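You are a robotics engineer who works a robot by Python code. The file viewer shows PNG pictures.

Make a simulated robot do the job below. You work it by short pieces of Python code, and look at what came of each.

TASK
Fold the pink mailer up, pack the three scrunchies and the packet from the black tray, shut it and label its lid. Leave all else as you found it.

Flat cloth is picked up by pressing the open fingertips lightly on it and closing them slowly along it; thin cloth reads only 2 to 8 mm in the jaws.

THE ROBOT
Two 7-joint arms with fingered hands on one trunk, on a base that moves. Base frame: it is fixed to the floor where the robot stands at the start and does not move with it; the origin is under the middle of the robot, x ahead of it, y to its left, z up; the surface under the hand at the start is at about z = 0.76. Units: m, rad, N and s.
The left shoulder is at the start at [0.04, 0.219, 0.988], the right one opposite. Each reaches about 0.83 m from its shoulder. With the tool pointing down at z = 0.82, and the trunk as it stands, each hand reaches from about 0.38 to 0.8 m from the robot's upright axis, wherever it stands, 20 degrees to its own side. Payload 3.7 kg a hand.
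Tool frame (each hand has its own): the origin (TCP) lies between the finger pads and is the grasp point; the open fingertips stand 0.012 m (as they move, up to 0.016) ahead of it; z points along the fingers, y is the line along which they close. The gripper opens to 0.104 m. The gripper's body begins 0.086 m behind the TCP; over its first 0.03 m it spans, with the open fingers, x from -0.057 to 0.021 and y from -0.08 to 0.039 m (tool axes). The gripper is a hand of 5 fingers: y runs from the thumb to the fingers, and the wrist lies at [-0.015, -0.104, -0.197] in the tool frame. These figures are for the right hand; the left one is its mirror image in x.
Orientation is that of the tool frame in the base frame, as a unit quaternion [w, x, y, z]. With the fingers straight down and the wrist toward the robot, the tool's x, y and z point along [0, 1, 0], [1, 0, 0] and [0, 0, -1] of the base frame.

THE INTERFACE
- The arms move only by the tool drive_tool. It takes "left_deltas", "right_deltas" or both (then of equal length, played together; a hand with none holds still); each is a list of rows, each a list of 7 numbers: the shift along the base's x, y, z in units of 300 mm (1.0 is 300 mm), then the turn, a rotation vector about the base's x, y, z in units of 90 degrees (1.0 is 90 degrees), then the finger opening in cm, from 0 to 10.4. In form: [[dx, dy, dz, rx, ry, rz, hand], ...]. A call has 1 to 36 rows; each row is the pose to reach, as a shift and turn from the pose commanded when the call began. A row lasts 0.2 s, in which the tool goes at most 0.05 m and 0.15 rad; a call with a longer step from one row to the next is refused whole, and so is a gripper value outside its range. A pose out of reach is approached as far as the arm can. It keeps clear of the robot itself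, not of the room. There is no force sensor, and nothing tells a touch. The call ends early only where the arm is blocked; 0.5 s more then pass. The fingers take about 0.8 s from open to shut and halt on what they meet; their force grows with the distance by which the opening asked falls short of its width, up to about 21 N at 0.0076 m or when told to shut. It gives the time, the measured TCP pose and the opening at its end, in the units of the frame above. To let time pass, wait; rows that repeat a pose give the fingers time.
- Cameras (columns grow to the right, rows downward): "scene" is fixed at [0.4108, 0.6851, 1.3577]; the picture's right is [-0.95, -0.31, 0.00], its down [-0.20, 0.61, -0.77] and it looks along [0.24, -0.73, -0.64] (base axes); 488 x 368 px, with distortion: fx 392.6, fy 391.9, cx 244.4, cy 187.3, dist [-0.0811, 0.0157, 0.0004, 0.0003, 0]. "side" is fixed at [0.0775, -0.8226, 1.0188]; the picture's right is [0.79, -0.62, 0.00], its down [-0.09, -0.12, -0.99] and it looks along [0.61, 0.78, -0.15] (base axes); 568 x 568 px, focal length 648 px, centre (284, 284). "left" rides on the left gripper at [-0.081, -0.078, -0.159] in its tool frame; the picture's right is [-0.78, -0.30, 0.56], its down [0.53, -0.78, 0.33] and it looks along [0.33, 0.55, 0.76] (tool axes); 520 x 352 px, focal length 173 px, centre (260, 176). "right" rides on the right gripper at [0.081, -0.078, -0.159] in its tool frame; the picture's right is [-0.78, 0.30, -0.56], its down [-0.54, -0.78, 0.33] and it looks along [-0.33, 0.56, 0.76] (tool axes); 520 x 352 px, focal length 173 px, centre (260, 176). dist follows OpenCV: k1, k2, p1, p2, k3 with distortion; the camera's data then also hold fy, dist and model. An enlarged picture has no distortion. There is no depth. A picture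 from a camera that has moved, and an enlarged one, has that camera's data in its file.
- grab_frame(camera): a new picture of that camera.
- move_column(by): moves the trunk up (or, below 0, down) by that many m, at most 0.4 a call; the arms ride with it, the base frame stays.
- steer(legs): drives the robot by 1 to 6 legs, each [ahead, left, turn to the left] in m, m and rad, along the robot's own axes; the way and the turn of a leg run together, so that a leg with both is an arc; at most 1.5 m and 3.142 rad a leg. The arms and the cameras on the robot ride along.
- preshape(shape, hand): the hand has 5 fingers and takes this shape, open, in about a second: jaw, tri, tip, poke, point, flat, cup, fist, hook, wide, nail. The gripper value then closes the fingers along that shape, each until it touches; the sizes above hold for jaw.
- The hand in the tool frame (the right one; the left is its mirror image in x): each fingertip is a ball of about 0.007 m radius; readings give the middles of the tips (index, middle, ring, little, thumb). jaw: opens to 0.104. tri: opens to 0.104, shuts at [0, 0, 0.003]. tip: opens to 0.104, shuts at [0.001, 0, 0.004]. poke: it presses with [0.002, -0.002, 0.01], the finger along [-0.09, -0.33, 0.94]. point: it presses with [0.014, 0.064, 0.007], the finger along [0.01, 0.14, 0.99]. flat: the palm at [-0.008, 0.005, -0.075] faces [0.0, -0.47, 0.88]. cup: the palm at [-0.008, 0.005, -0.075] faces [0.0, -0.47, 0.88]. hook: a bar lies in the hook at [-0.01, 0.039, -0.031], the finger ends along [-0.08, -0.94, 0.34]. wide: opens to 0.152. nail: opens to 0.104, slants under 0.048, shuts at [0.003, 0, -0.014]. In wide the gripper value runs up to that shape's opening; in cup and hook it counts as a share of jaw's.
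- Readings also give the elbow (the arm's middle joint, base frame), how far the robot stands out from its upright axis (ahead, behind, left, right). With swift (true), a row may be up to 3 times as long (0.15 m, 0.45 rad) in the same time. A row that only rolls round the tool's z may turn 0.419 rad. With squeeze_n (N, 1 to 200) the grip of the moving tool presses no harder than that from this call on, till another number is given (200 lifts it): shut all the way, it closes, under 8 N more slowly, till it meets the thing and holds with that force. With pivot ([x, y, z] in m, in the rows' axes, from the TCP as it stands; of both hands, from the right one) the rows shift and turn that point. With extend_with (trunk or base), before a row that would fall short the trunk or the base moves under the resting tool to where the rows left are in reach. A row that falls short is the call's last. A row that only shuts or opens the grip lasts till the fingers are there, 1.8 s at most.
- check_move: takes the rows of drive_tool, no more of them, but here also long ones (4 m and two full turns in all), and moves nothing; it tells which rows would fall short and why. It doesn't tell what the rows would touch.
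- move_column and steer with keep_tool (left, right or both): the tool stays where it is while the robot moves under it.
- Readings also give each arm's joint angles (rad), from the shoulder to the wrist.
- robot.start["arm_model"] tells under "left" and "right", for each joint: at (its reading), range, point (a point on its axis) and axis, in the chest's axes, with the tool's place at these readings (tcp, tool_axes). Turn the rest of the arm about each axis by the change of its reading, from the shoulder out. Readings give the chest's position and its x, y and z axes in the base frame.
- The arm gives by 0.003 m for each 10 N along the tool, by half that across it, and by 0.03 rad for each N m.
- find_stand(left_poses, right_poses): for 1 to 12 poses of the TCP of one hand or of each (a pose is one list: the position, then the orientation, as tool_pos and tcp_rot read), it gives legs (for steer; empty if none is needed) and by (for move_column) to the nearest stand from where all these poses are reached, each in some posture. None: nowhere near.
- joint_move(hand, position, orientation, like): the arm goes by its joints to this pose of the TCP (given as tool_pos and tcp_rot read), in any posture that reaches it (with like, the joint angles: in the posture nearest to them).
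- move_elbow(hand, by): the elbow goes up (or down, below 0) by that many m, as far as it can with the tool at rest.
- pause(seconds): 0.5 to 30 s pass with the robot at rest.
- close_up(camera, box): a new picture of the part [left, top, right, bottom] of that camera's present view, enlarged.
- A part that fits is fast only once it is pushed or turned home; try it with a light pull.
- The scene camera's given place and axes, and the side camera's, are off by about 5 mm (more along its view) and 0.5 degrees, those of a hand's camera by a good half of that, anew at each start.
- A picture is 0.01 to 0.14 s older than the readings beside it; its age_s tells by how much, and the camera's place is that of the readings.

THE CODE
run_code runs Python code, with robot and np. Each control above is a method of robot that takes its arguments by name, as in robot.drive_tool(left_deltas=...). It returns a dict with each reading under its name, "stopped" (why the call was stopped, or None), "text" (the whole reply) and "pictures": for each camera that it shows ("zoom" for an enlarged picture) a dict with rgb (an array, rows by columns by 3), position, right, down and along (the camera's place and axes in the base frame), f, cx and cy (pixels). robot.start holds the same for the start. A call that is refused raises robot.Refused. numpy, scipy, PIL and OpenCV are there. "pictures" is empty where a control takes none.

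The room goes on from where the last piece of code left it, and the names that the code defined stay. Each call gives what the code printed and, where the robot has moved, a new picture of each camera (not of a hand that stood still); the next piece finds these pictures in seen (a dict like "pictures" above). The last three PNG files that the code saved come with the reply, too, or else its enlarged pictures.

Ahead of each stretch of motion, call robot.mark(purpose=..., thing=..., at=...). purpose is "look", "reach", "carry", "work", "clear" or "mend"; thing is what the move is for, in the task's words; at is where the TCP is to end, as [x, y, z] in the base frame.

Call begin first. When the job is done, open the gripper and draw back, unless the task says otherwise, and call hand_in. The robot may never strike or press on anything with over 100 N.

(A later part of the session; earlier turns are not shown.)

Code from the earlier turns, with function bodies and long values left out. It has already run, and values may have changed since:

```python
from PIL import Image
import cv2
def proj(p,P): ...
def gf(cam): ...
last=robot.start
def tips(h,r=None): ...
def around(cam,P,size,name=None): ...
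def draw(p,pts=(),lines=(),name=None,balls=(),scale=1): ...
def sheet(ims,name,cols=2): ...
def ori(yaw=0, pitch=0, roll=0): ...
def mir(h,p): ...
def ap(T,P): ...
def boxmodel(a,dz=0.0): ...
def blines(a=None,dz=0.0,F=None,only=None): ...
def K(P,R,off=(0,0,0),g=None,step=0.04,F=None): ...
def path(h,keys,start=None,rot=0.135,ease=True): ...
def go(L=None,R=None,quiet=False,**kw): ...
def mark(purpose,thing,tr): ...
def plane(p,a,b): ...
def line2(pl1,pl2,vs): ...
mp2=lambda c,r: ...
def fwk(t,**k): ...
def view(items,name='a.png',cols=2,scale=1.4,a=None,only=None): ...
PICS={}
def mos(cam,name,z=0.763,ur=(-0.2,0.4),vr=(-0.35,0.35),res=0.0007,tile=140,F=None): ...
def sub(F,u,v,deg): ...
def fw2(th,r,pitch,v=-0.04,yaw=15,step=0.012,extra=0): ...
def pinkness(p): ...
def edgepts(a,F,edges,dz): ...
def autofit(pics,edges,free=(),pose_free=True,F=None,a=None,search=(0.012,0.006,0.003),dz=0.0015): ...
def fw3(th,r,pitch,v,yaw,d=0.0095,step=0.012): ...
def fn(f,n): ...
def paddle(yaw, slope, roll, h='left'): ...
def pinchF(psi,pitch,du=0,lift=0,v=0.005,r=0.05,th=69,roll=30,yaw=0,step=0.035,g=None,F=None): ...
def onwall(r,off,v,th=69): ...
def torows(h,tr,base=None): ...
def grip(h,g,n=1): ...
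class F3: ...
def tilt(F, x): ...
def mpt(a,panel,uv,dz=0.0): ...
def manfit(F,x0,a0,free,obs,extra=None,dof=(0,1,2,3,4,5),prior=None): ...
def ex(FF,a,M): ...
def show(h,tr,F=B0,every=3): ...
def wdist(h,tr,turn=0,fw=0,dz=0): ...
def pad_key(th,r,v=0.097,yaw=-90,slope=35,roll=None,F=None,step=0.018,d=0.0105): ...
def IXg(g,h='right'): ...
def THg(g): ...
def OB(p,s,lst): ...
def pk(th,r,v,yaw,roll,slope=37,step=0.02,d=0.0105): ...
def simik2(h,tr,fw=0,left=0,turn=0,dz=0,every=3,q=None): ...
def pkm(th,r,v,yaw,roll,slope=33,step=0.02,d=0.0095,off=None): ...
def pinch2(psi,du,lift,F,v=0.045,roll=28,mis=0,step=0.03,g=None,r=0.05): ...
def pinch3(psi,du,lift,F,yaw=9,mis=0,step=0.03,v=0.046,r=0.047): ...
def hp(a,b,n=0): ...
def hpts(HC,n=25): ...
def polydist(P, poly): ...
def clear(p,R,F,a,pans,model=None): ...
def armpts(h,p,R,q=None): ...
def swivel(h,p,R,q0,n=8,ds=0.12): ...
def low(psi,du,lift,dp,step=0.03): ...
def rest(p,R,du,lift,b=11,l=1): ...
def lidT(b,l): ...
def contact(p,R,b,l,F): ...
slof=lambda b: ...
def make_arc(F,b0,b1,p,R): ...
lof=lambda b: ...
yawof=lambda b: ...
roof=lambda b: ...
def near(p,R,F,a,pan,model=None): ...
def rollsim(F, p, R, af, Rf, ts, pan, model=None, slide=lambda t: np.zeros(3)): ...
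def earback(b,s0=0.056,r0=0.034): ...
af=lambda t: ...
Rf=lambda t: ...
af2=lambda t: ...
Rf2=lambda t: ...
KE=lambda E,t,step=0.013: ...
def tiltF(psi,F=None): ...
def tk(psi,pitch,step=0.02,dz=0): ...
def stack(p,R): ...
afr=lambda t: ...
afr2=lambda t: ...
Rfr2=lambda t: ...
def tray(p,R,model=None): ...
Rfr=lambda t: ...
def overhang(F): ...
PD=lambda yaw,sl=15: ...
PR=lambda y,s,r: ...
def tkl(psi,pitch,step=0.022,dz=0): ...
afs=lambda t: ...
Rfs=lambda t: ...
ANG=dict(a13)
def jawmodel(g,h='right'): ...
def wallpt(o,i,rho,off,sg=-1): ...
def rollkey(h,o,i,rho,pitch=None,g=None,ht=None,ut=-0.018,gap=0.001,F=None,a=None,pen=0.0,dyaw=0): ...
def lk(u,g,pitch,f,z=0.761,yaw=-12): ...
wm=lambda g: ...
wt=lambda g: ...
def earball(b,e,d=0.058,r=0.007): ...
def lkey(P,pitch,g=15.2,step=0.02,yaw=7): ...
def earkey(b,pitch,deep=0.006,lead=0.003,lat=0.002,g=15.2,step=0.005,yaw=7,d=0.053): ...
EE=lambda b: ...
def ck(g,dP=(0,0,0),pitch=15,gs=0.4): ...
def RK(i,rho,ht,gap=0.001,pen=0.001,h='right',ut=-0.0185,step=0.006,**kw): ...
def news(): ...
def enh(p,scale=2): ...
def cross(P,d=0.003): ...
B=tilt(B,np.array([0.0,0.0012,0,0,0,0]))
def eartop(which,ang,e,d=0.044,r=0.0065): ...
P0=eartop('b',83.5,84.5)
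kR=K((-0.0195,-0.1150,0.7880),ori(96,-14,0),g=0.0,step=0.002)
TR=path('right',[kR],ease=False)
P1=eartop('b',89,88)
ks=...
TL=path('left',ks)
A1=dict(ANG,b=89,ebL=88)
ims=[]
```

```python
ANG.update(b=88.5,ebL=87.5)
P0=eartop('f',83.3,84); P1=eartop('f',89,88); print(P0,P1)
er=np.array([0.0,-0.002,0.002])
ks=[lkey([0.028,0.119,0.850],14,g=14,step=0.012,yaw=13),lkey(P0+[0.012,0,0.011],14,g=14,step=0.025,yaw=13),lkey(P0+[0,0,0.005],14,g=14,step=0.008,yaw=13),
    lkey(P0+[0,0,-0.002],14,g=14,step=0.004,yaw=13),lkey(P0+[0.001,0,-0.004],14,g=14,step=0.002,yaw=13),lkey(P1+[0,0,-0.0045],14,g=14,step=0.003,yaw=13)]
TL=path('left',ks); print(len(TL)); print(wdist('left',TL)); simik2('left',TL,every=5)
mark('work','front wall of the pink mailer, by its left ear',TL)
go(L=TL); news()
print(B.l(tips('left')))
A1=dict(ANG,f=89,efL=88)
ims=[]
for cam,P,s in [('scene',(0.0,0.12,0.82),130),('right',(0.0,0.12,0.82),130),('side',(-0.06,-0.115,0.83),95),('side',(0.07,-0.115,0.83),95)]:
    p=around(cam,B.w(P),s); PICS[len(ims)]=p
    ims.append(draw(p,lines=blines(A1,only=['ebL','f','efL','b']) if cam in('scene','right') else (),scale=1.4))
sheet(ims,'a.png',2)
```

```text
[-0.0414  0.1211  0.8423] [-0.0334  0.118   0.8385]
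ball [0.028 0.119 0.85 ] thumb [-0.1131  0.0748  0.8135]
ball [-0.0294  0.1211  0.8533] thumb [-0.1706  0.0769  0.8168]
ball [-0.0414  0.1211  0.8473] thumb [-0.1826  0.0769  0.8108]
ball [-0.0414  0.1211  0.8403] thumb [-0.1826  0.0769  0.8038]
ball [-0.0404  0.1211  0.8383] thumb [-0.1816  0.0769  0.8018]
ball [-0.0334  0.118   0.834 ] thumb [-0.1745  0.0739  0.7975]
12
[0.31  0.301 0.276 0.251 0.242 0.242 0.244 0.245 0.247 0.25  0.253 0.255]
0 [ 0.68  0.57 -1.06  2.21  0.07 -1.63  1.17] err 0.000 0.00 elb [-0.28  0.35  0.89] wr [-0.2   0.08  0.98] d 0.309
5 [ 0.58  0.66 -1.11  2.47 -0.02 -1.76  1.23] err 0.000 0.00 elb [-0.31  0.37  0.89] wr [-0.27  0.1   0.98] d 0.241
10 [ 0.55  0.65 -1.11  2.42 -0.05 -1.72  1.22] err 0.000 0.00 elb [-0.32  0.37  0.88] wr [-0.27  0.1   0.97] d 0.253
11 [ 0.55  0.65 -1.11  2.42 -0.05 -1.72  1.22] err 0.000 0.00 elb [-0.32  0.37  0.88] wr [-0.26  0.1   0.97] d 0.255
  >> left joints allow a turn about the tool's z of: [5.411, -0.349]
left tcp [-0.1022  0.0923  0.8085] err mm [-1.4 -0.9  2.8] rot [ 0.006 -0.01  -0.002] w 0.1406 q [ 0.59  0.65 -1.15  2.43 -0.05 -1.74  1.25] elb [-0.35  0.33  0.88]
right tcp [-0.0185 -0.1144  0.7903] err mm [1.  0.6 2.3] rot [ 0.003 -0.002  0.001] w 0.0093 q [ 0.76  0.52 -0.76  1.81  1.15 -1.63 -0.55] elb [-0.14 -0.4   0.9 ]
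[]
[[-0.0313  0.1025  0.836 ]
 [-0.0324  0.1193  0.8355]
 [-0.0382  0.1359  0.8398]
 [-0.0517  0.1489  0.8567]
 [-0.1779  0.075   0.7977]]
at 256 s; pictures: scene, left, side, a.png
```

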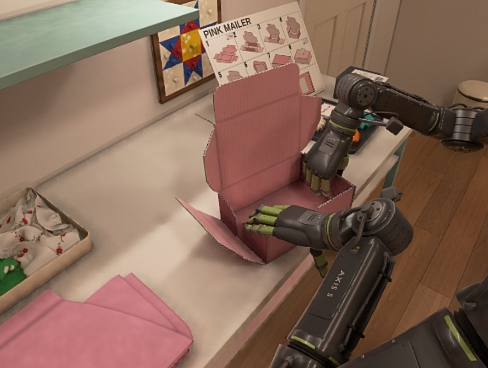

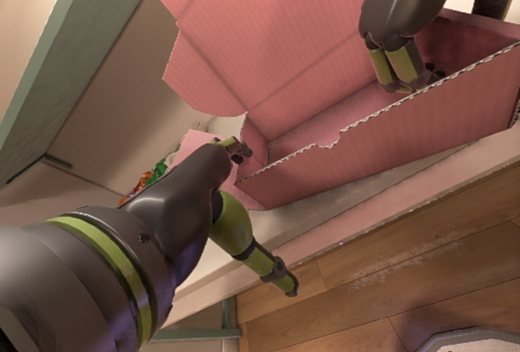

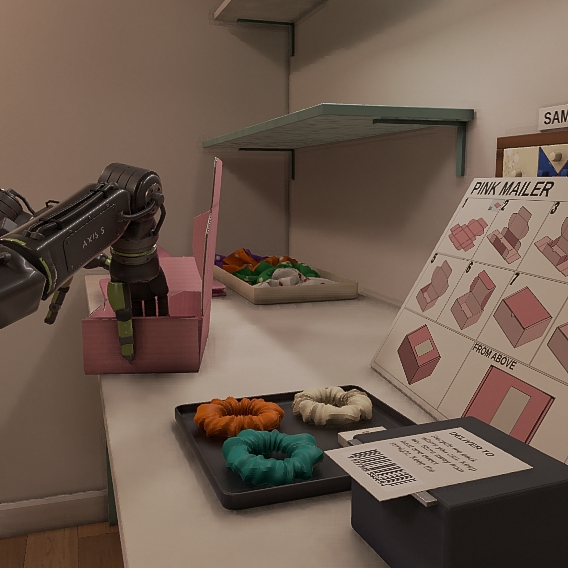

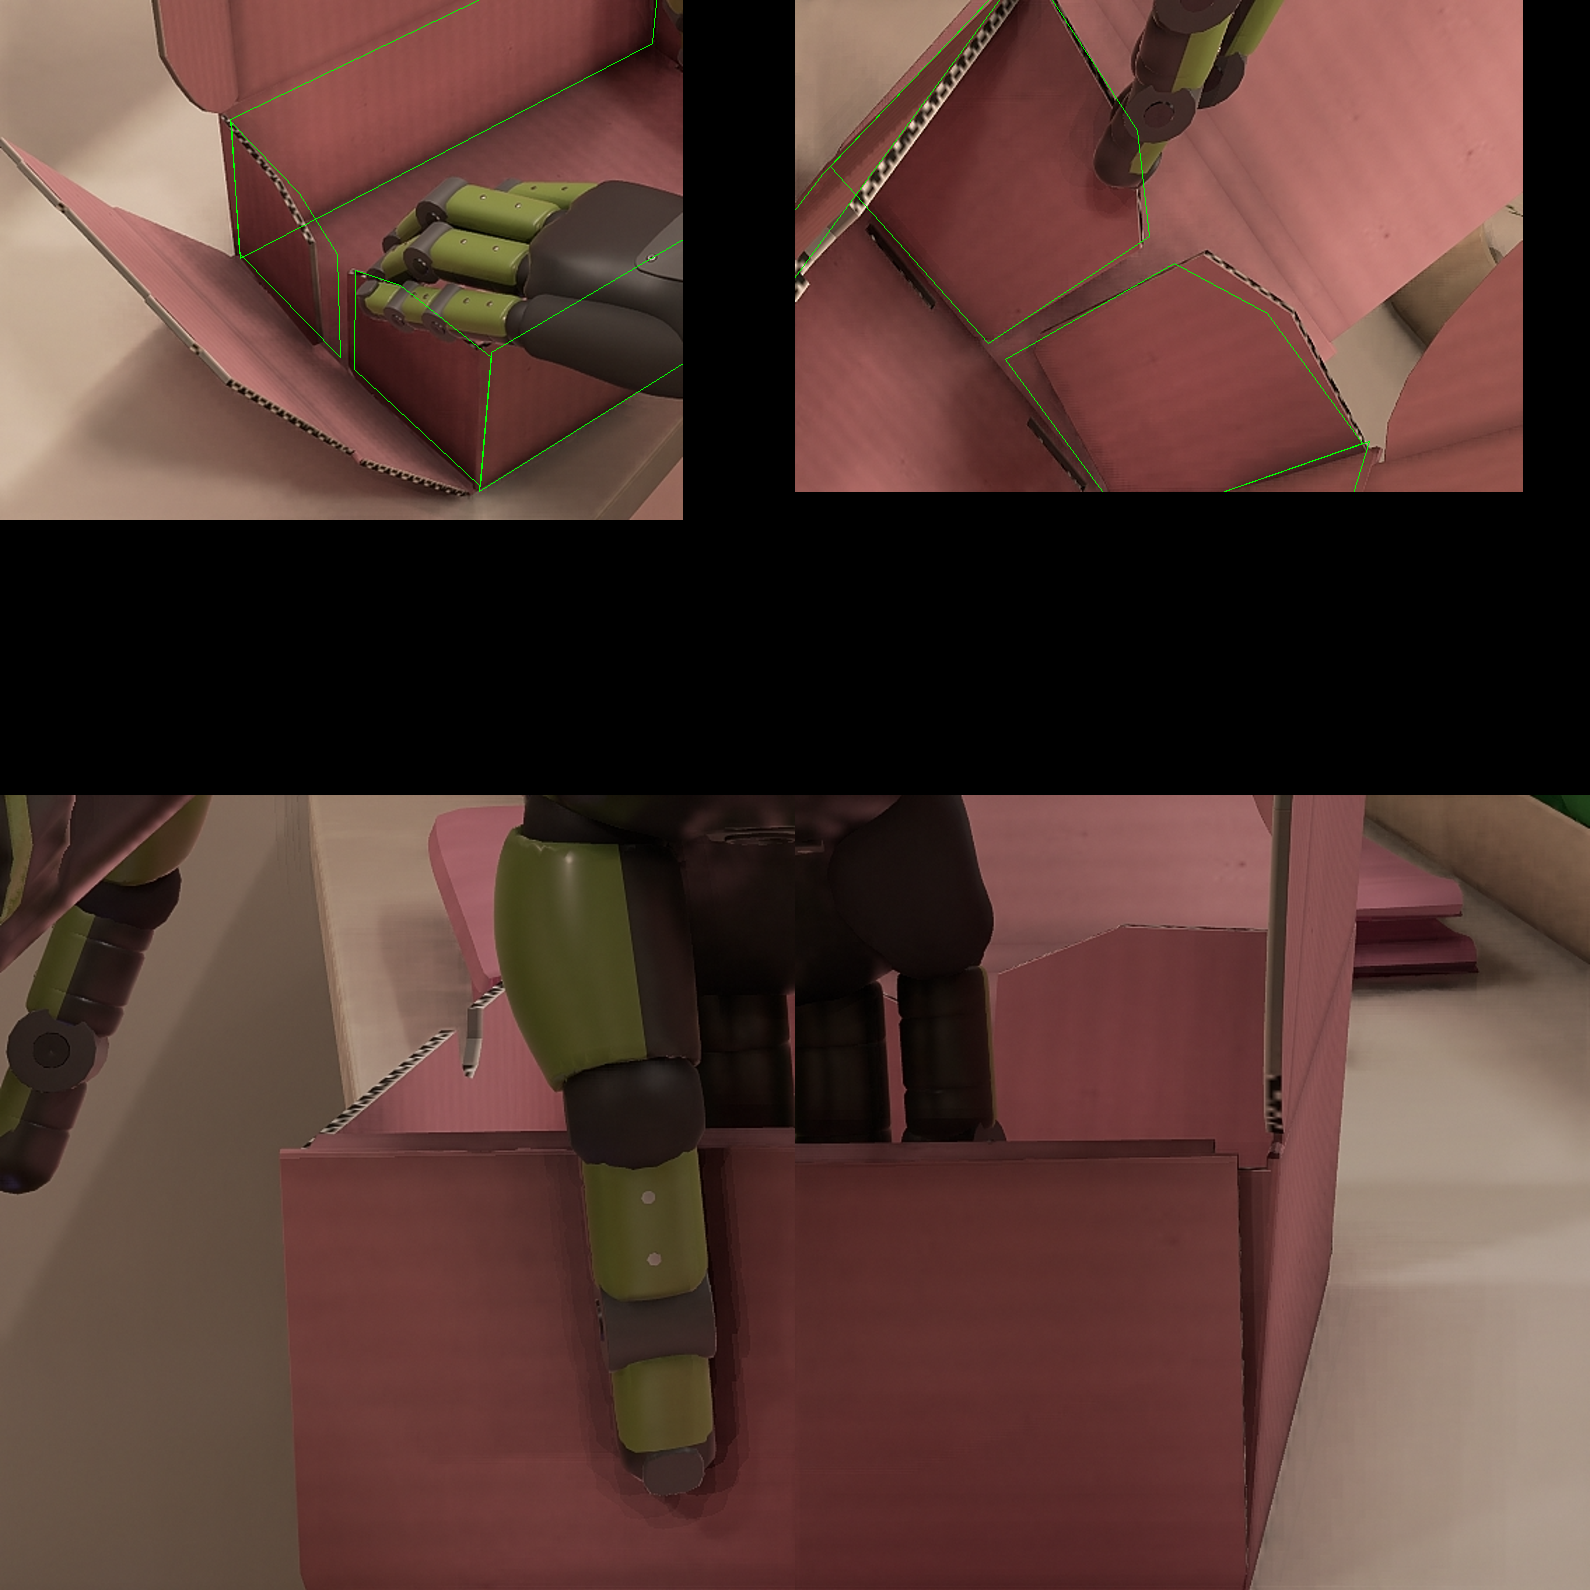

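```python
ANG.update(b=83.3,ebL=83,f=90,efL=89,oL=51)
def rect(cam,T,ur,vr,z=0.0,size=60,ppm=20,avg=3):
    # rectified view of a panel-plane patch; T maps panel coords to box coords
    us=np.arange(ur[0],ur[1],0.001/ppm); vs=np.arange(vr[0],vr[1],0.001/ppm)
    U,V=np.meshgrid(us,vs); P=B.w(ap(T,np.c_[U.ravel(),V.ravel(),np.full(U.size,z)]))
    acc=0
    for _ in range(avg):
        p=around(cam,P.mean(0),size); c=proj(p,P).reshape(len(vs),len(us),2).astype(np.float32)
        acc=acc+cv2.remap(p['rgb'].astype(np.float32),c[...,0]-0.5,c[...,1]-0.5,cv2.INTER_CUBIC)
    a=acc/avg; lo,hi=np.percentile(a,0.5),np.percentile(a,99); return Image.fromarray((np.clip((a-lo)/(hi-lo),0,1)**0.7*255).astype(np.uint8))
import cv2
M=boxmodel(ANG); Tf=M['floor'][0]
i1=rect('right',Tf,(0.018,0.062),(0.104,0.122),z=0.0015,size=88,ppm=30)
i2=rect('scene',Tf,(0.018,0.062),(-0.122,-0.104),z=0.0015,size=82,ppm=30)
i3=rect('right',M['iL'][0],(0.018,0.062),(0.264,0.282),z=0.0015,size=88,ppm=30)
sheet([i1,i2,i3],'a.png',1)
for cam,P in(('right',(0.04,0.113,0.763)),('scene',(0.04,-0.113,0.763))):
    p=gf(cam); print(cam,B.l(p['position']))
```

```text
right [-0.098  -0.1583  0.9594]
scene [-0.4283  0.4459  1.3536]
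at 256 s; pictures: a.png
```

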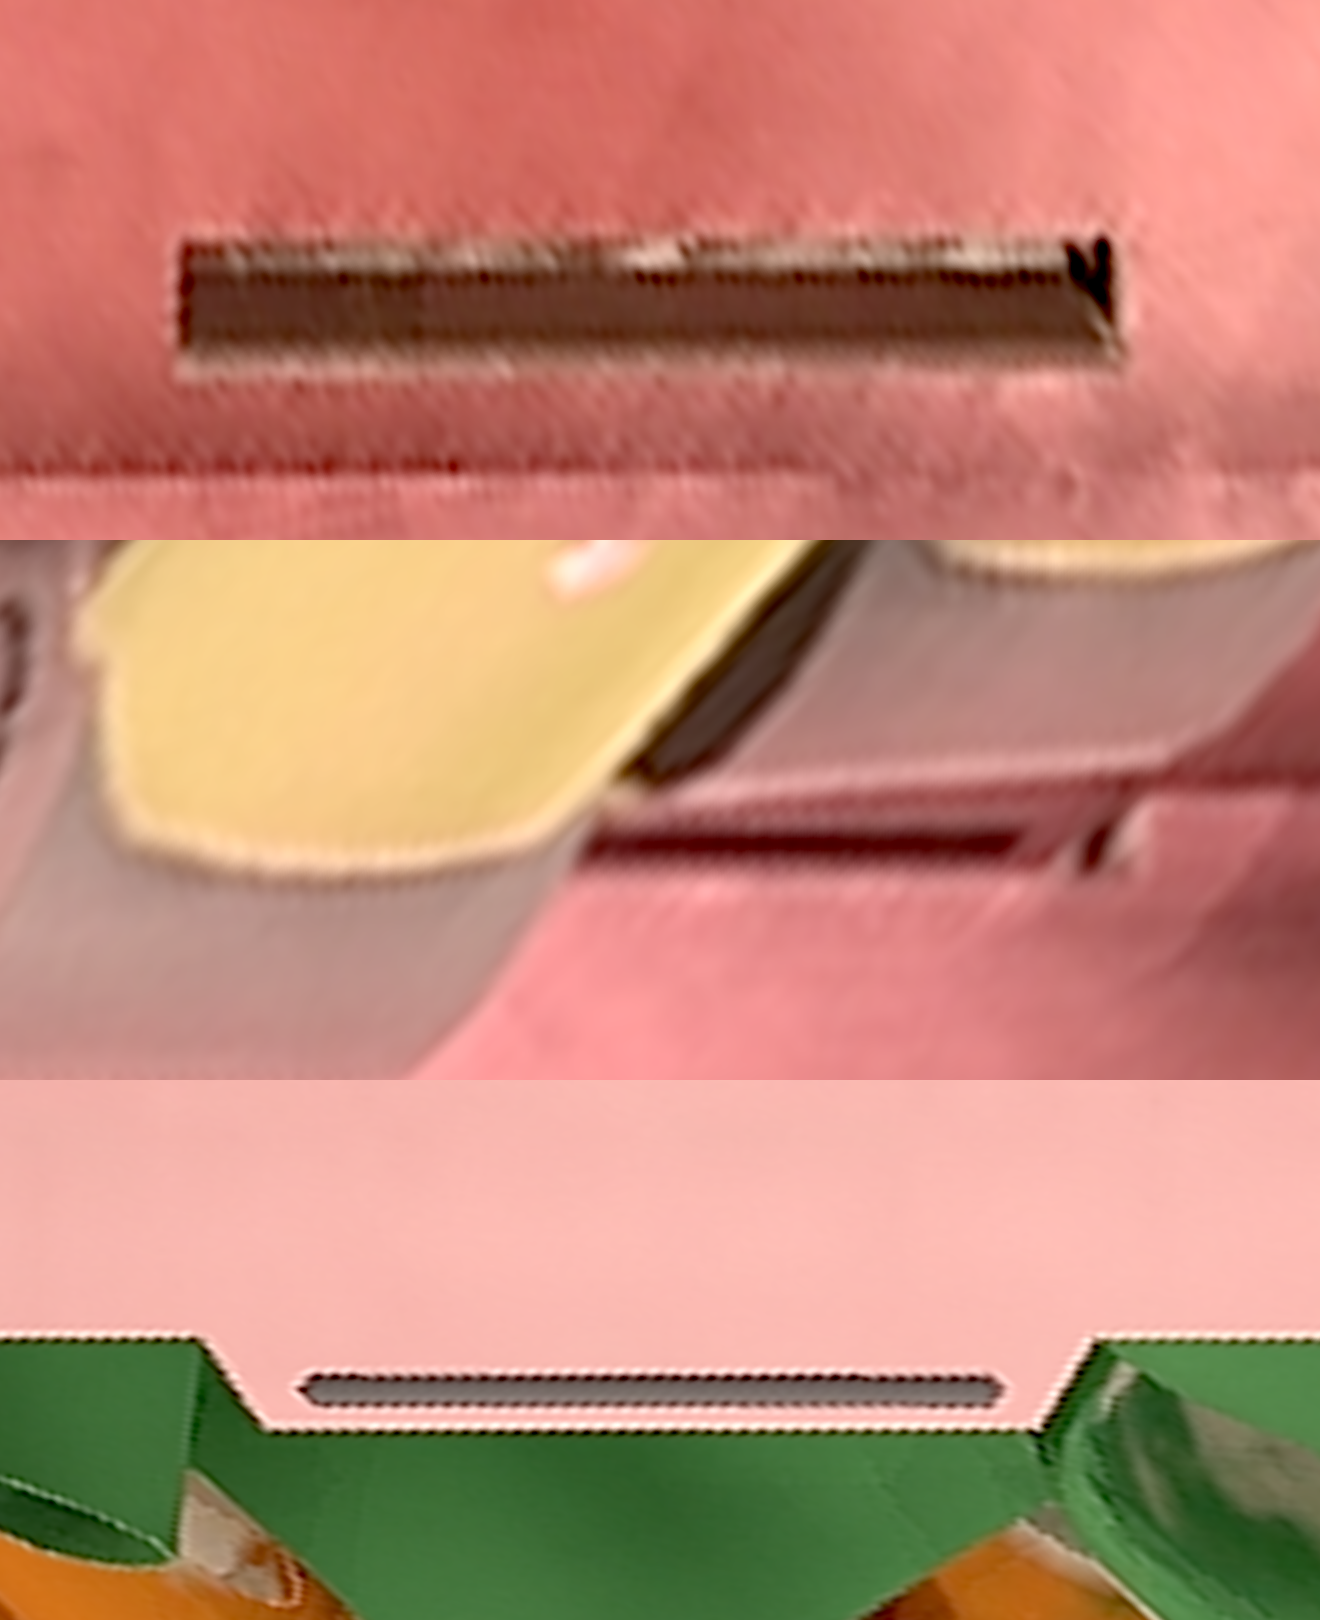

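```python
kR=K((-0.0195,-0.1150,0.7915),ori(96,-6,0),g=1.9,step=0.003); kR['gs']=0.7
TR=path('right',[kR],rot=0.05,ease=False); print(len(TR))
mark('work','right inner wall of the pink mailer (check that it holds)',TR)
go(R=TR,squeeze_n=200); news()
print(B.l(tips('right')))
i2=rect('scene',Tf,(0.018,0.062),(-0.122,-0.098),z=0.0015,size=82,ppm=18)
ims=[i2]
for cam,P,s in [('scene',(0.0,-0.113,0.80),90),('right',(-0.05,-0.115,0.83),120),('side',(0.07,-0.115,0.83),95)]:
    p=around(cam,B.w(P),s); ims.append(draw(p,scale=1.4))
sheet(ims,'a.png',2)
```

```text
3
  >> right joints allow a turn about the tool's z of: [1.745, -2.793]
left tcp [-0.1011  0.0914  0.8091] err mm [-0.4 -1.8  3.4] rot [ 0.006 -0.01  -0.002] w 0.1407 q [ 0.59  0.65 -1.15  2.43 -0.06 -1.74  1.25] elb [-0.35  0.33  0.88]
right tcp [-0.0194 -0.1156  0.7912] err mm [ 0.1 -0.6 -0.3] rot [-0.     0.005  0.001] w 0.0191 q [ 0.69  0.56 -0.69  1.82  1.23 -1.54 -0.62] elb [-0.16 -0.42  0.9 ]
[]
[[-0.0259 -0.1014  0.7854]
 [-0.0103 -0.099   0.7869]
 [ 0.0069 -0.0962  0.7886]
 [ 0.0221 -0.0924  0.8003]
 [-0.0161 -0.1314  0.789 ]]
at 257 s; pictures: scene, right, side, a.png
```

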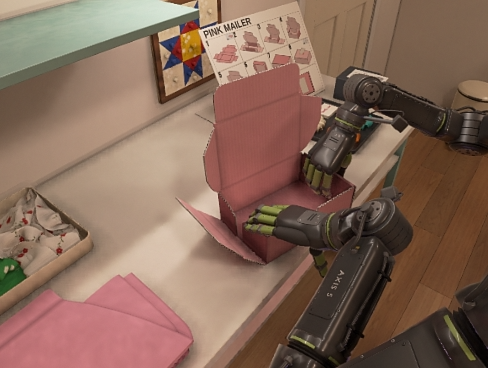

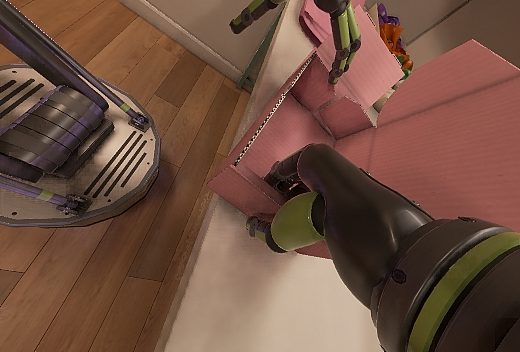

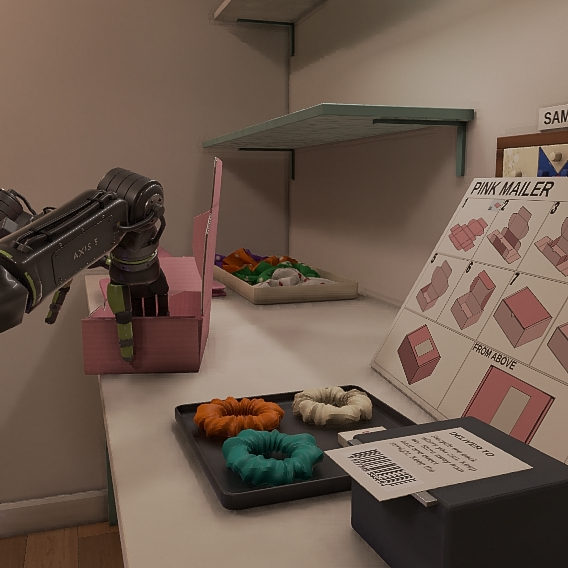

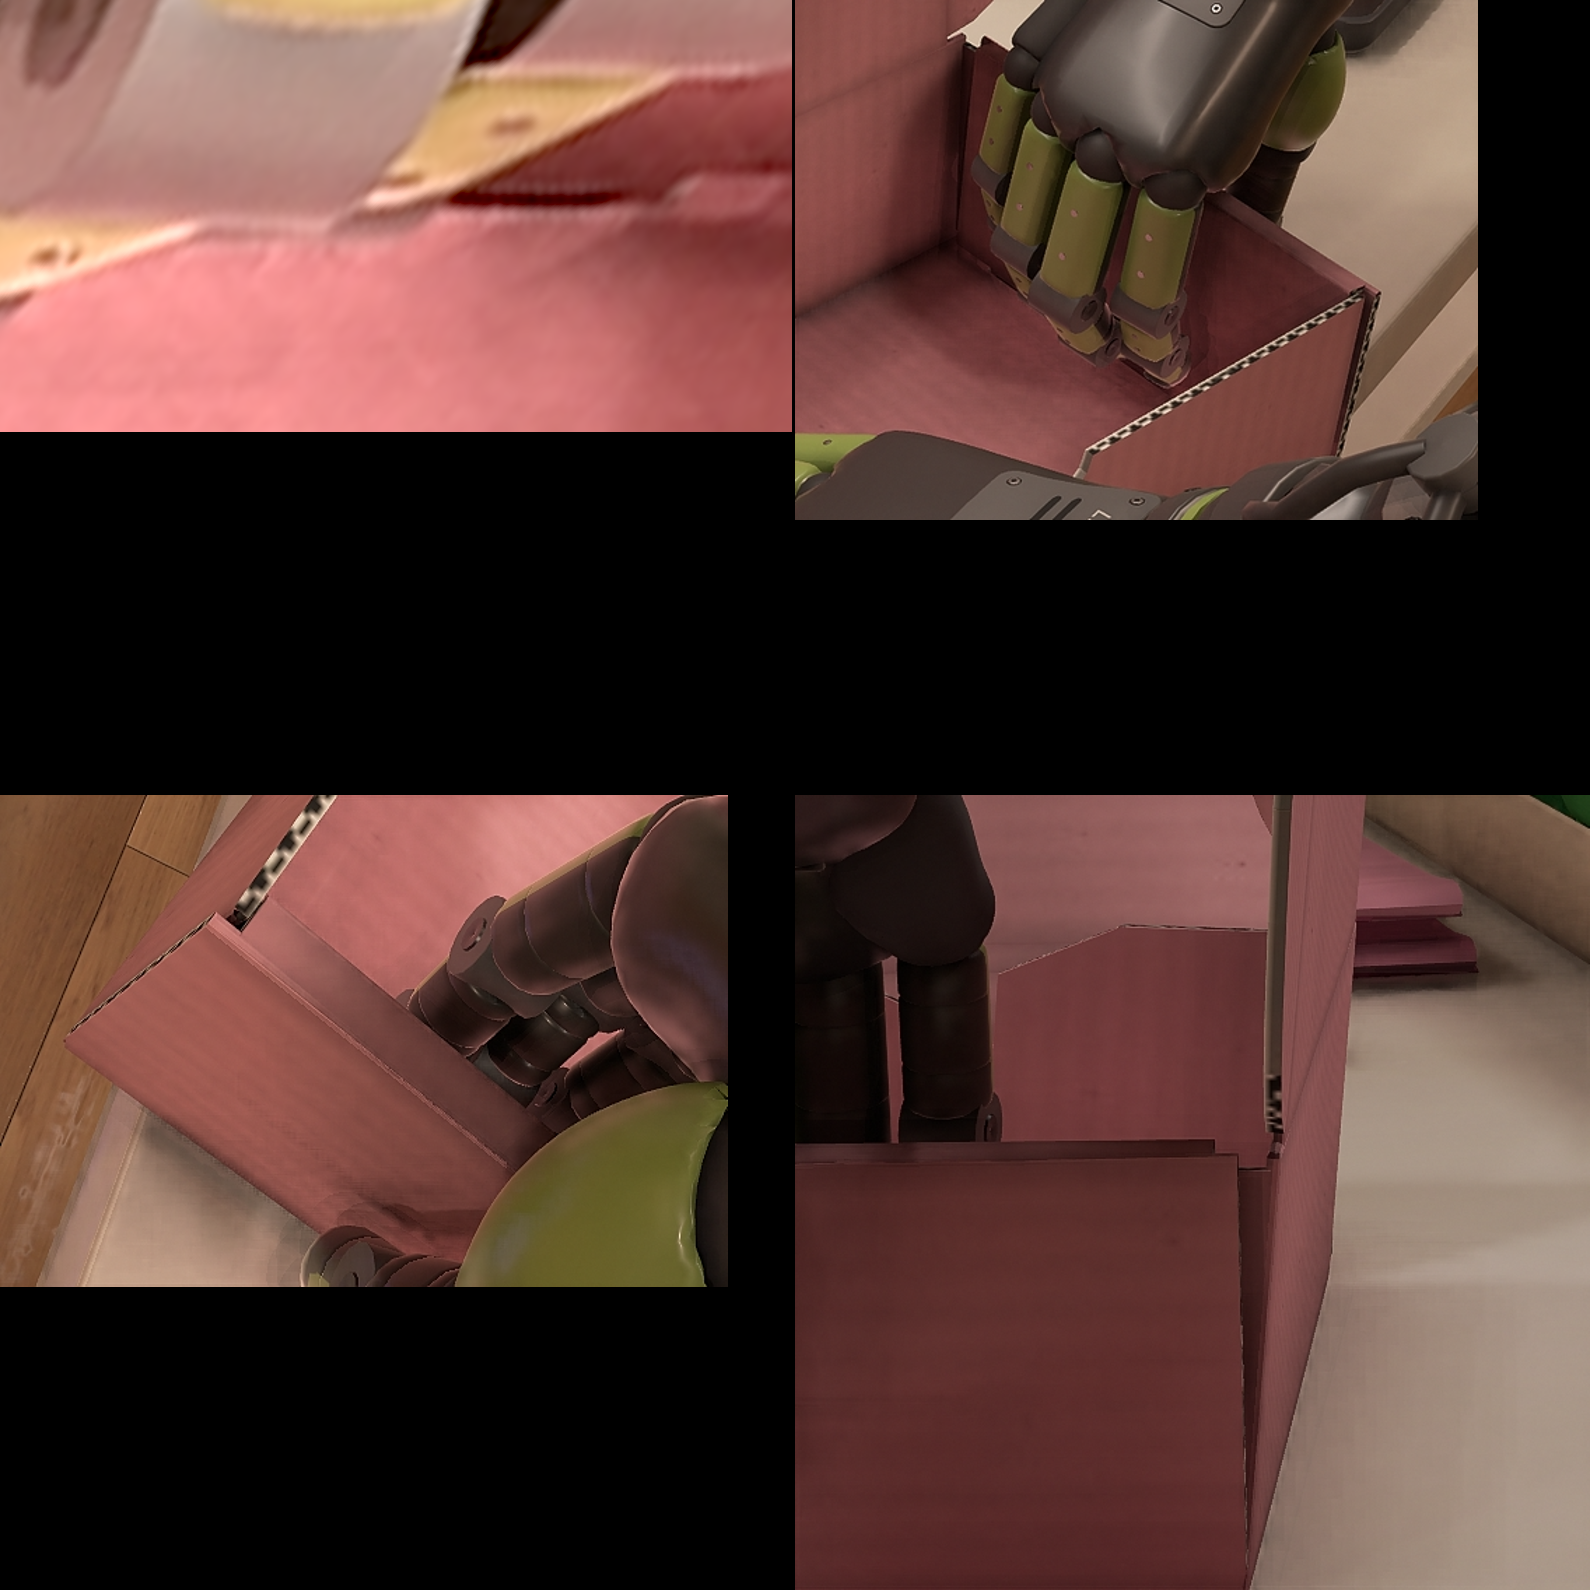

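```python
def MID(g,h='right'): return mir(h,[-0.0025,g/200+0.007,0.0037])   # between index and middle tips
g=3.6
k1=K((-0.016,-0.1165,0.812),ori(94,0,0),g=g,step=0.025); k1['gs']=1.5
k2=K((-0.006,-0.099,0.846),ori(91,10,0),MID(g),g=g,step=0.025)
k3=K((-0.002,-0.1145,0.853),ori(90,14,0),MID(g),g=g,step=0.015)
k4=K((-0.002,-0.1145,0.8385+0.0075-0.0075),ori(90,14,0),MID(g),g=g,step=0.005)
TR=path('right',[k1,k2,k3,k4]); print(len(TR))
for p,R,gg in TR: print(np.round(B.l(p),4),round(gg,1),clear(p,R,B,ANG,['oR','iR','l','dR'],jawmodel(gg)))
mark('work','top of the right side wall',TR)
go(R=TR); news()
print(B.l(tips('right')))
i2=rect('scene',Tf,(0.018,0.062),(-0.122,-0.098),z=0.0015,size=82,ppm=18)
i3=rect('scene',Tf,(-0.06,-0.016),(-0.122,-0.098),z=0.0015,size=82,ppm=18)
ims=[i2,i3]
for cam,P,s in [('scene',(0.0,-0.113,0.81),90),('side',(0.07,-0.115,0.83),95)]:
    p=around(cam,B.w(P),s); ims.append(draw(p,scale=1.4))
sheet(ims,'a.png',2)
```

```text
7
[-0.0179 -0.1154  0.8015] 2.8 {'oR': (8.3, 'th'), 'iR': (9.4, 'ix'), 'l': (51.2, 'palm'), 'dR': (53.3, 'palm'), 'table': (29.3, 'mid')}
[-0.0134 -0.1185  0.8259] 3.6 {'oR': (15.2, 'th'), 'iR': (11.0, 'ix'), 'l': (47.7, 'palm'), 'dR': (48.8, 'palm'), 'table': (53.7, 'th')}
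[-0.007  -0.1267  0.8468] 3.6 {'oR': (12.3, 'ix'), 'iR': (7.3, 'mid'), 'l': (42.7, 'palm'), 'dR': (42.5, 'palm'), 'table': (71.5, 'th')}
[-0.0045 -0.1397  0.8505] 3.6 {'oR': (7.8, 'mid'), 'iR': (7.0, 'mid'), 'l': (40.7, 'lit2'), 'dR': (40.2, 'palm'), 'table': (73.8, 'th')}
[-0.0045 -0.1397  0.8485] 3.6 {'oR': (5.9, 'mid'), 'iR': (5.0, 'mid'), 'l': (40.5, 'lit2'), 'dR': (40.0, 'palm'), 'table': (71.8, 'th')}
[-0.0045 -0.1397  0.8421] 3.6 {'oR': (0.2, 'mid'), 'iR': (-1.3, 'mid'), 'l': (39.9, 'lit2'), 'dR': (39.4, 'palm'), 'table': (65.4, 'th')}
[-0.0045 -0.1397  0.836 ] 3.6 {'oR': (-3.5, 'mid'), 'iR': (-7.0, 'mid'), 'l': (39.3, 'lit2'), 'dR': (38.8, 'palm'), 'table': (59.3, 'th')}
  >> right joints allow a turn about the tool's z of: [1.92, -2.793]
left tcp [-0.1016  0.0916  0.8092] err mm [-0.9 -1.5  3.5] rot [ 0.006 -0.01  -0.002] w 0.1409 q [ 0.59  0.65 -1.15  2.42 -0.05 -1.73  1.25] elb [-0.35  0.33  0.88]
right tcp [-0.0036 -0.1409  0.8419] err mm [ 0.9 -1.3  5.9] rot [ 0.015 -0.002 -0.003] w 0.0385 q [ 0.52  0.68 -0.39  1.86  1.51 -1.36 -0.75] elb [-0.2  -0.46  0.89]
[]
[[-0.0094 -0.1162  0.8445]
 [ 0.0071 -0.1172  0.846 ]
 [ 0.0242 -0.1153  0.8473]
 [ 0.0395 -0.1182  0.8611]
 [-0.0035 -0.1656  0.8324]]
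at 259 s; pictures: scene, right, side, a.png
```

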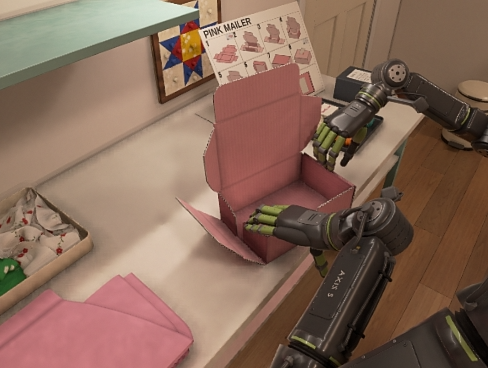

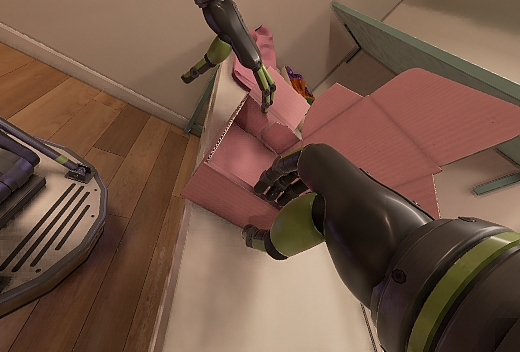

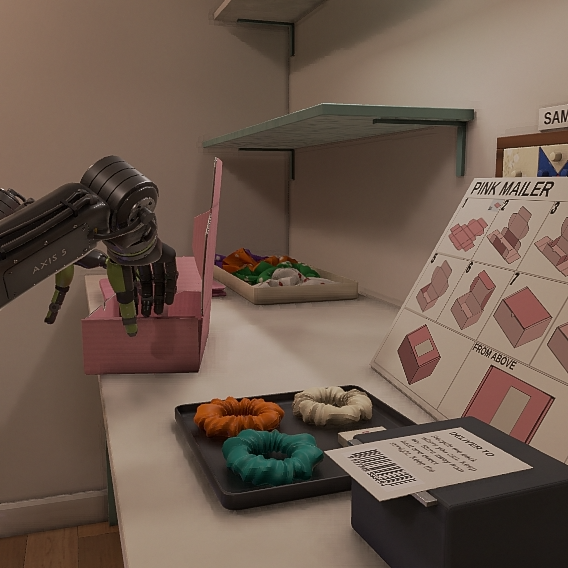

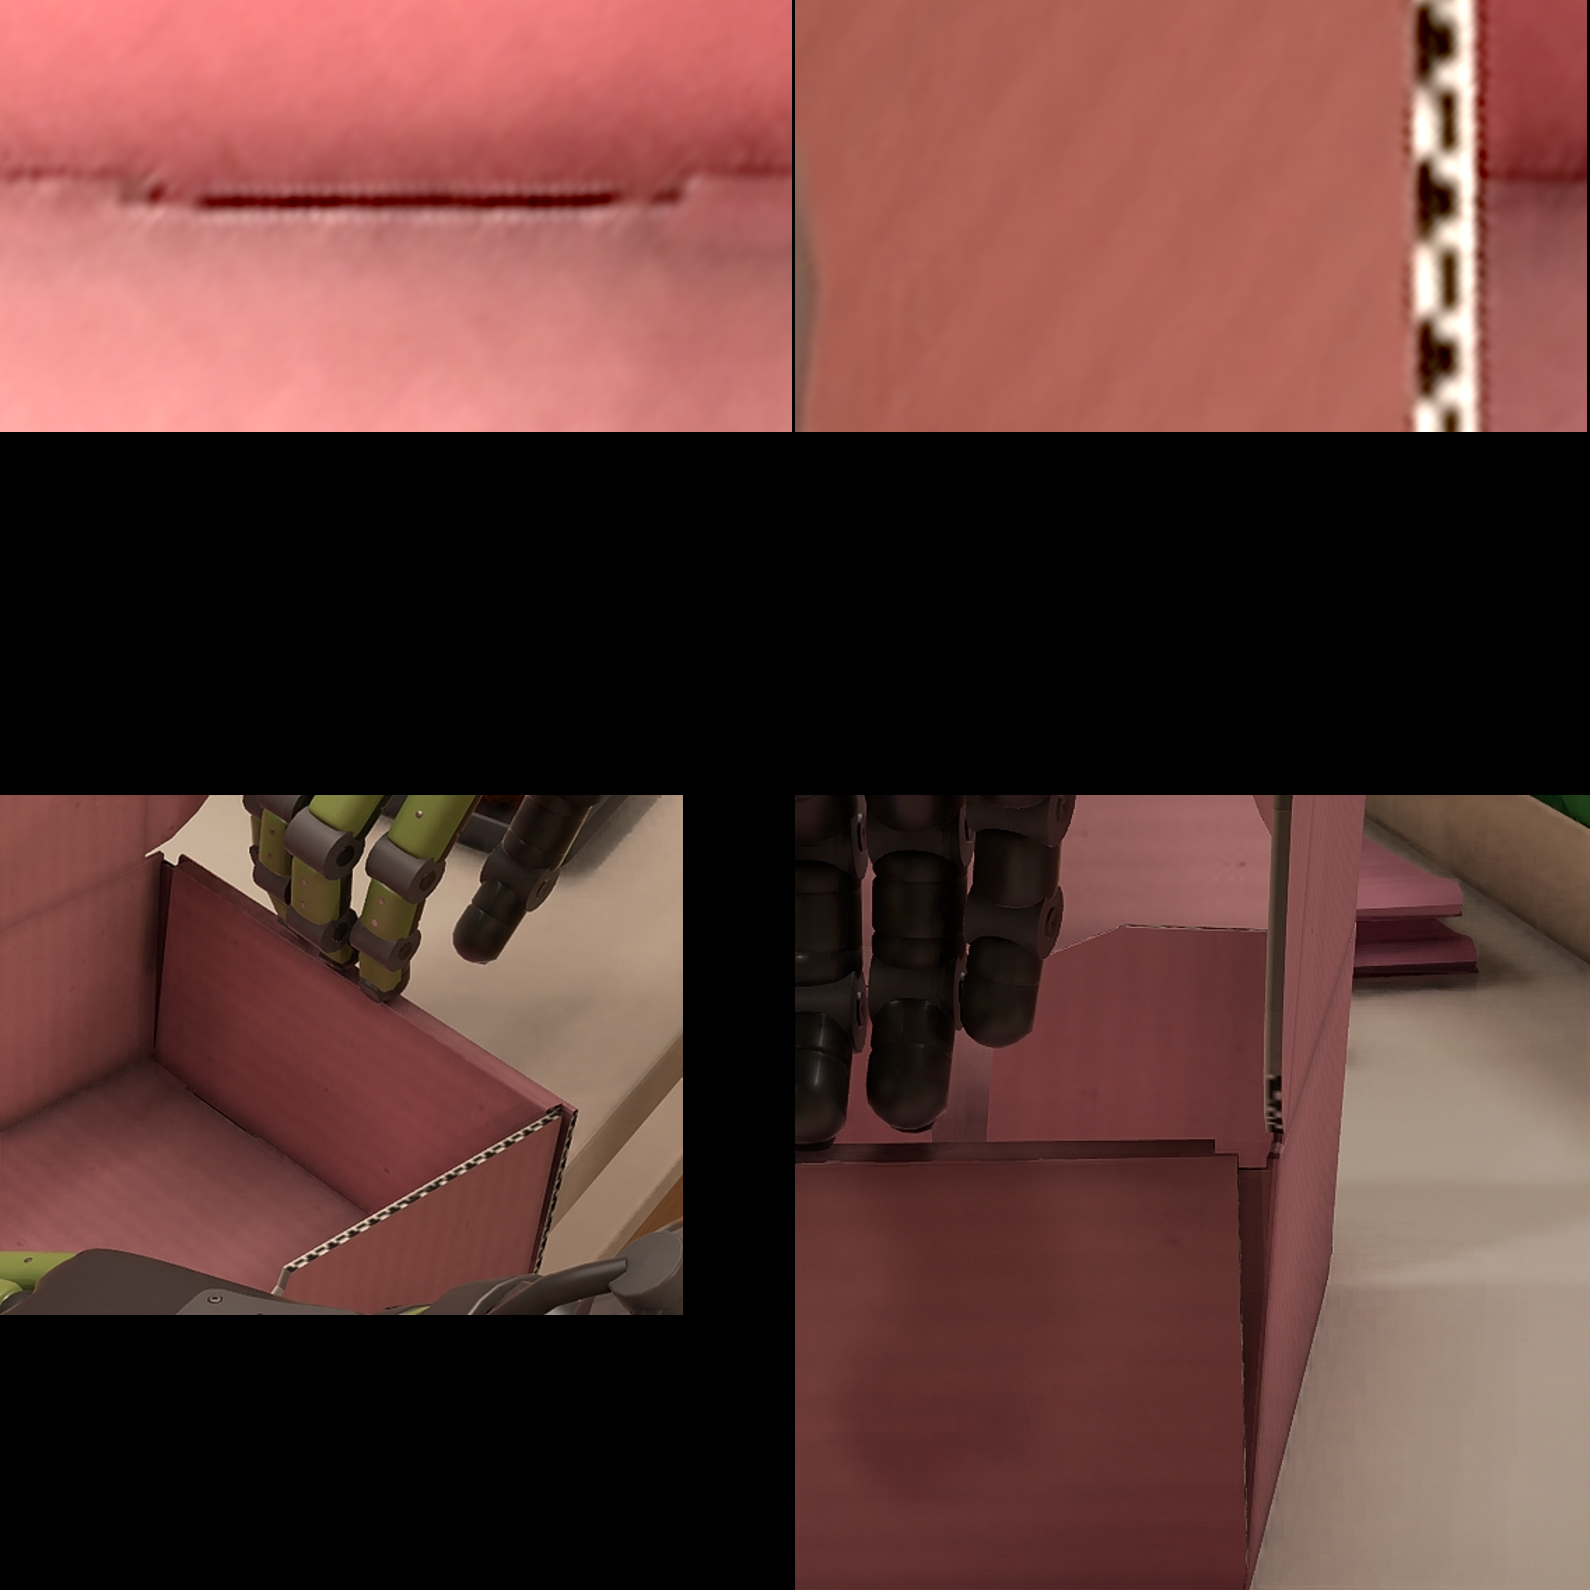

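```python
ANG.update(f=83.4,efL=84,b=83.3,l=1.0,oL=52)
def flappt(d,delta=0.05,along=0.085,off=0.0,S='L',a=None):
    a=dict(a or ANG); a['d'+S]=d; T=boxmodel(a)['d'+S][0]; sg=1 if S=='L' else -1
    return ap(T,[0.150+along,sg*(0.1093+delta),off])
g=9.0
def fkey(d,off,yaw,pitch=35,step=0.01):
    k=K(flappt(d,off=0.0087+off),ori(yaw,pitch,0),IXg(g,'left'),g=g,step=step); return k
k0=K((-0.022,0.128,0.868),ori(11,20,0),wm(12),g=12,step=0.02)
KF=[k0,fkey(40,0.010,10,step=0.03),fkey(25,0,6),fkey(10,0,0),fkey(-5,0,-6)]
for k,d in zip(KF,(40,40,25,10,-5)):
    print(np.round(B.l(k['p']),4),clear(k['p'],k['R'],B,dict(ANG,dL=d),['dL','l','iL','oL','ebL','efL','f'],jawmodel(min(k['g'],10.4),'left')))
TL=path('left',KF); print(len(TL),wdist('left',TL)); simik2('left',TL,every=4)
view([('scene',(0.06,0.13,0.89),130),('right',(0.06,0.13,0.89),170)],a=ANG,only=['dL','l','iL','oL','b'])
```

```text
[-0.0806  0.1054  0.8437] {'dL': (78.2, 'mid2'), 'l': (101.8, 'ix'), 'iL': (35.8, 'ring'), 'oL': (40.2, 'ring'), 'ebL': (42.3, 'mid'), 'efL': (18.1, 'mid'), 'f': (41.8, 'th2'), 'table': (52.9, 'th')}
[0.002  0.1338 0.8973] {'dL': (1.1, 'mid'), 'l': (44.6, 'ix'), 'iL': (48.6, 'th'), 'oL': (49.6, 'th'), 'ebL': (54.1, 'th'), 'efL': (19.9, 'th'), 'f': (42.9, 'th2'), 'table': (96.9, 'th')}
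[0.0194 0.1523 0.8956] {'dL': (-5.5, 'mid'), 'l': (42.0, 'ix'), 'iL': (30.6, 'th'), 'oL': (36.4, 'th'), 'ebL': (45.2, 'th'), 'efL': (30.6, 'th'), 'f': (58.4, 'th3'), 'table': (95.2, 'th')}
[0.0315 0.163  0.8944] {'dL': (-2.9, 'mid'), 'l': (41.9, 'ix2'), 'iL': (17.9, 'th'), 'oL': (31.6, 'th'), 'ebL': (46.7, 'th'), 'efL': (42.6, 'th'), 'f': (71.5, 'th3'), 'table': (94.0, 'th')}
[0.0452 0.1705 0.8932] {'dL': (-0.3, 'mid'), 'l': (41.3, 'ix2'), 'iL': (7.8, 'th'), 'oL': (31.2, 'th'), 'ebL': (51.2, 'th'), 'efL': (53.5, 'th'), 'f': (86.8, 'th3'), 'table': (92.7, 'th')}
12 [0.251 0.247 0.246 0.256 0.273 0.286 0.294 0.299 0.307 0.318 0.331 0.339]
0 [ 0.59  0.67 -1.14  2.43 -0.05 -1.71  1.24] err 0.000 0.00 elb [-0.31  0.38  0.89] wr [-0.26  0.1   0.98] d 0.251
4 [ 0.72  0.73 -1.04  2.35 -0.08 -1.5   1.18] err 0.000 0.00 elb [-0.29  0.39  0.92] wr [-0.22  0.12  1.01] d 0.273
8 [ 0.73  0.85 -1.    2.22 -0.02 -1.14  1.17] err 0.000 0.00 elb [-0.31  0.42  0.94] wr [-0.18  0.16  1.  ] d 0.307
11 [ 0.78  0.95 -1.    2.1   0.15 -0.81  1.07] err 0.000 0.00 elb [-0.32  0.44  0.97] wr [-0.14  0.21  0.99] d 0.338
at 259 s; pictures: a.png
```

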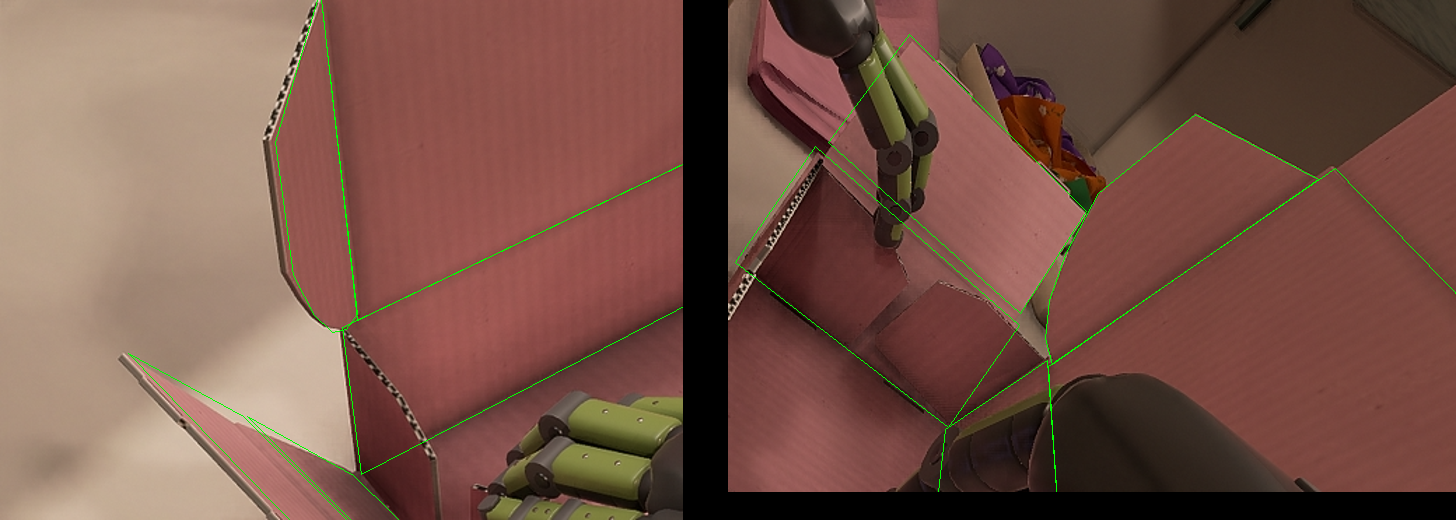

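```python
g=8.0
KF=[k0,fkey(39,0.014,10,28,step=0.03),fkey(25,0,6,28),fkey(10,0,0,28),fkey(-6,0,-5,28)]
for k,d in zip(KF,(40,39,25,10,-6)):
    print(np.round(B.l(k['p']),4),clear(k['p'],k['R'],B,dict(ANG,dL=d,oL=55),['dL','l','iL','oL'],jawmodel(min(k['g'],10.4),'left')))
TL=path('left',KF)
mark('work','left dust flap of the pink mailer (out of the wall\'s way)',TL)
go(L=TL,squeeze_n=200); news(); print(B.l(tips('left')))
view([('scene',(0.06,0.13,0.89),130),('right',(0.06,0.13,0.89),200),('side',(0.08,0.05,0.9),220),('left',(0.08,0.15,0.88),300)],a=dict(ANG,dL=-6,oL=54),only=['dL','l','iL','oL','b','f','t'])
```

```text
[-0.0806  0.1054  0.8437] {'dL': (78.2, 'mid2'), 'l': (101.8, 'ix'), 'iL': (29.7, 'lit'), 'oL': (36.7, 'ring'), 'table': (52.9, 'th')}
[0.0009 0.1323 0.9056] {'dL': (5.4, 'mid'), 'l': (46.1, 'ix'), 'iL': (48.5, 'ring'), 'oL': (59.2, 'th'), 'table': (112.8, 'th')}
[0.0208 0.1524 0.9036] {'dL': (-5.5, 'mid'), 'l': (41.8, 'ix2'), 'iL': (34.2, 'th'), 'oL': (47.9, 'th'), 'table': (110.8, 'th')}
[0.0329 0.163  0.9024] {'dL': (-2.8, 'mid'), 'l': (41.4, 'ix2'), 'iL': (21.2, 'th'), 'oL': (44.8, 'th'), 'table': (109.7, 'th')}
[0.0474 0.1697 0.901 ] {'dL': (-0.2, 'ix'), 'l': (41.0, 'ix2'), 'iL': (12.1, 'th'), 'oL': (44.5, 'th'), 'table': (108.3, 'th')}
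  >> left joints allow a turn about the tool's z of: [3.84, -1.745]
left tcp [0.0465 0.168  0.904 ] err mm [-0.9 -1.7  3. ] rot [ 0.003  0.002 -0.004] w 0.0809 q [ 0.86  0.89 -0.95  2.09  0.4  -0.98  0.89] elb [-0.35  0.4   0.97]
right tcp [-0.0037 -0.141   0.8426] err mm [ 0.8 -1.3  6.6] rot [ 0.02  -0.006 -0.005] w 0.0377 q [ 0.52  0.68 -0.38  1.87  1.52 -1.36 -0.74] elb [-0.2  -0.46  0.89]
[]
[[0.0893 0.158  0.9228]
 [0.092  0.1756 0.9222]
 [0.0915 0.1925 0.927 ]
 [0.0852 0.2074 0.9386]
 [0.0051 0.1719 0.8791]]
at 263 s; pictures: scene, left, side, a.png
```

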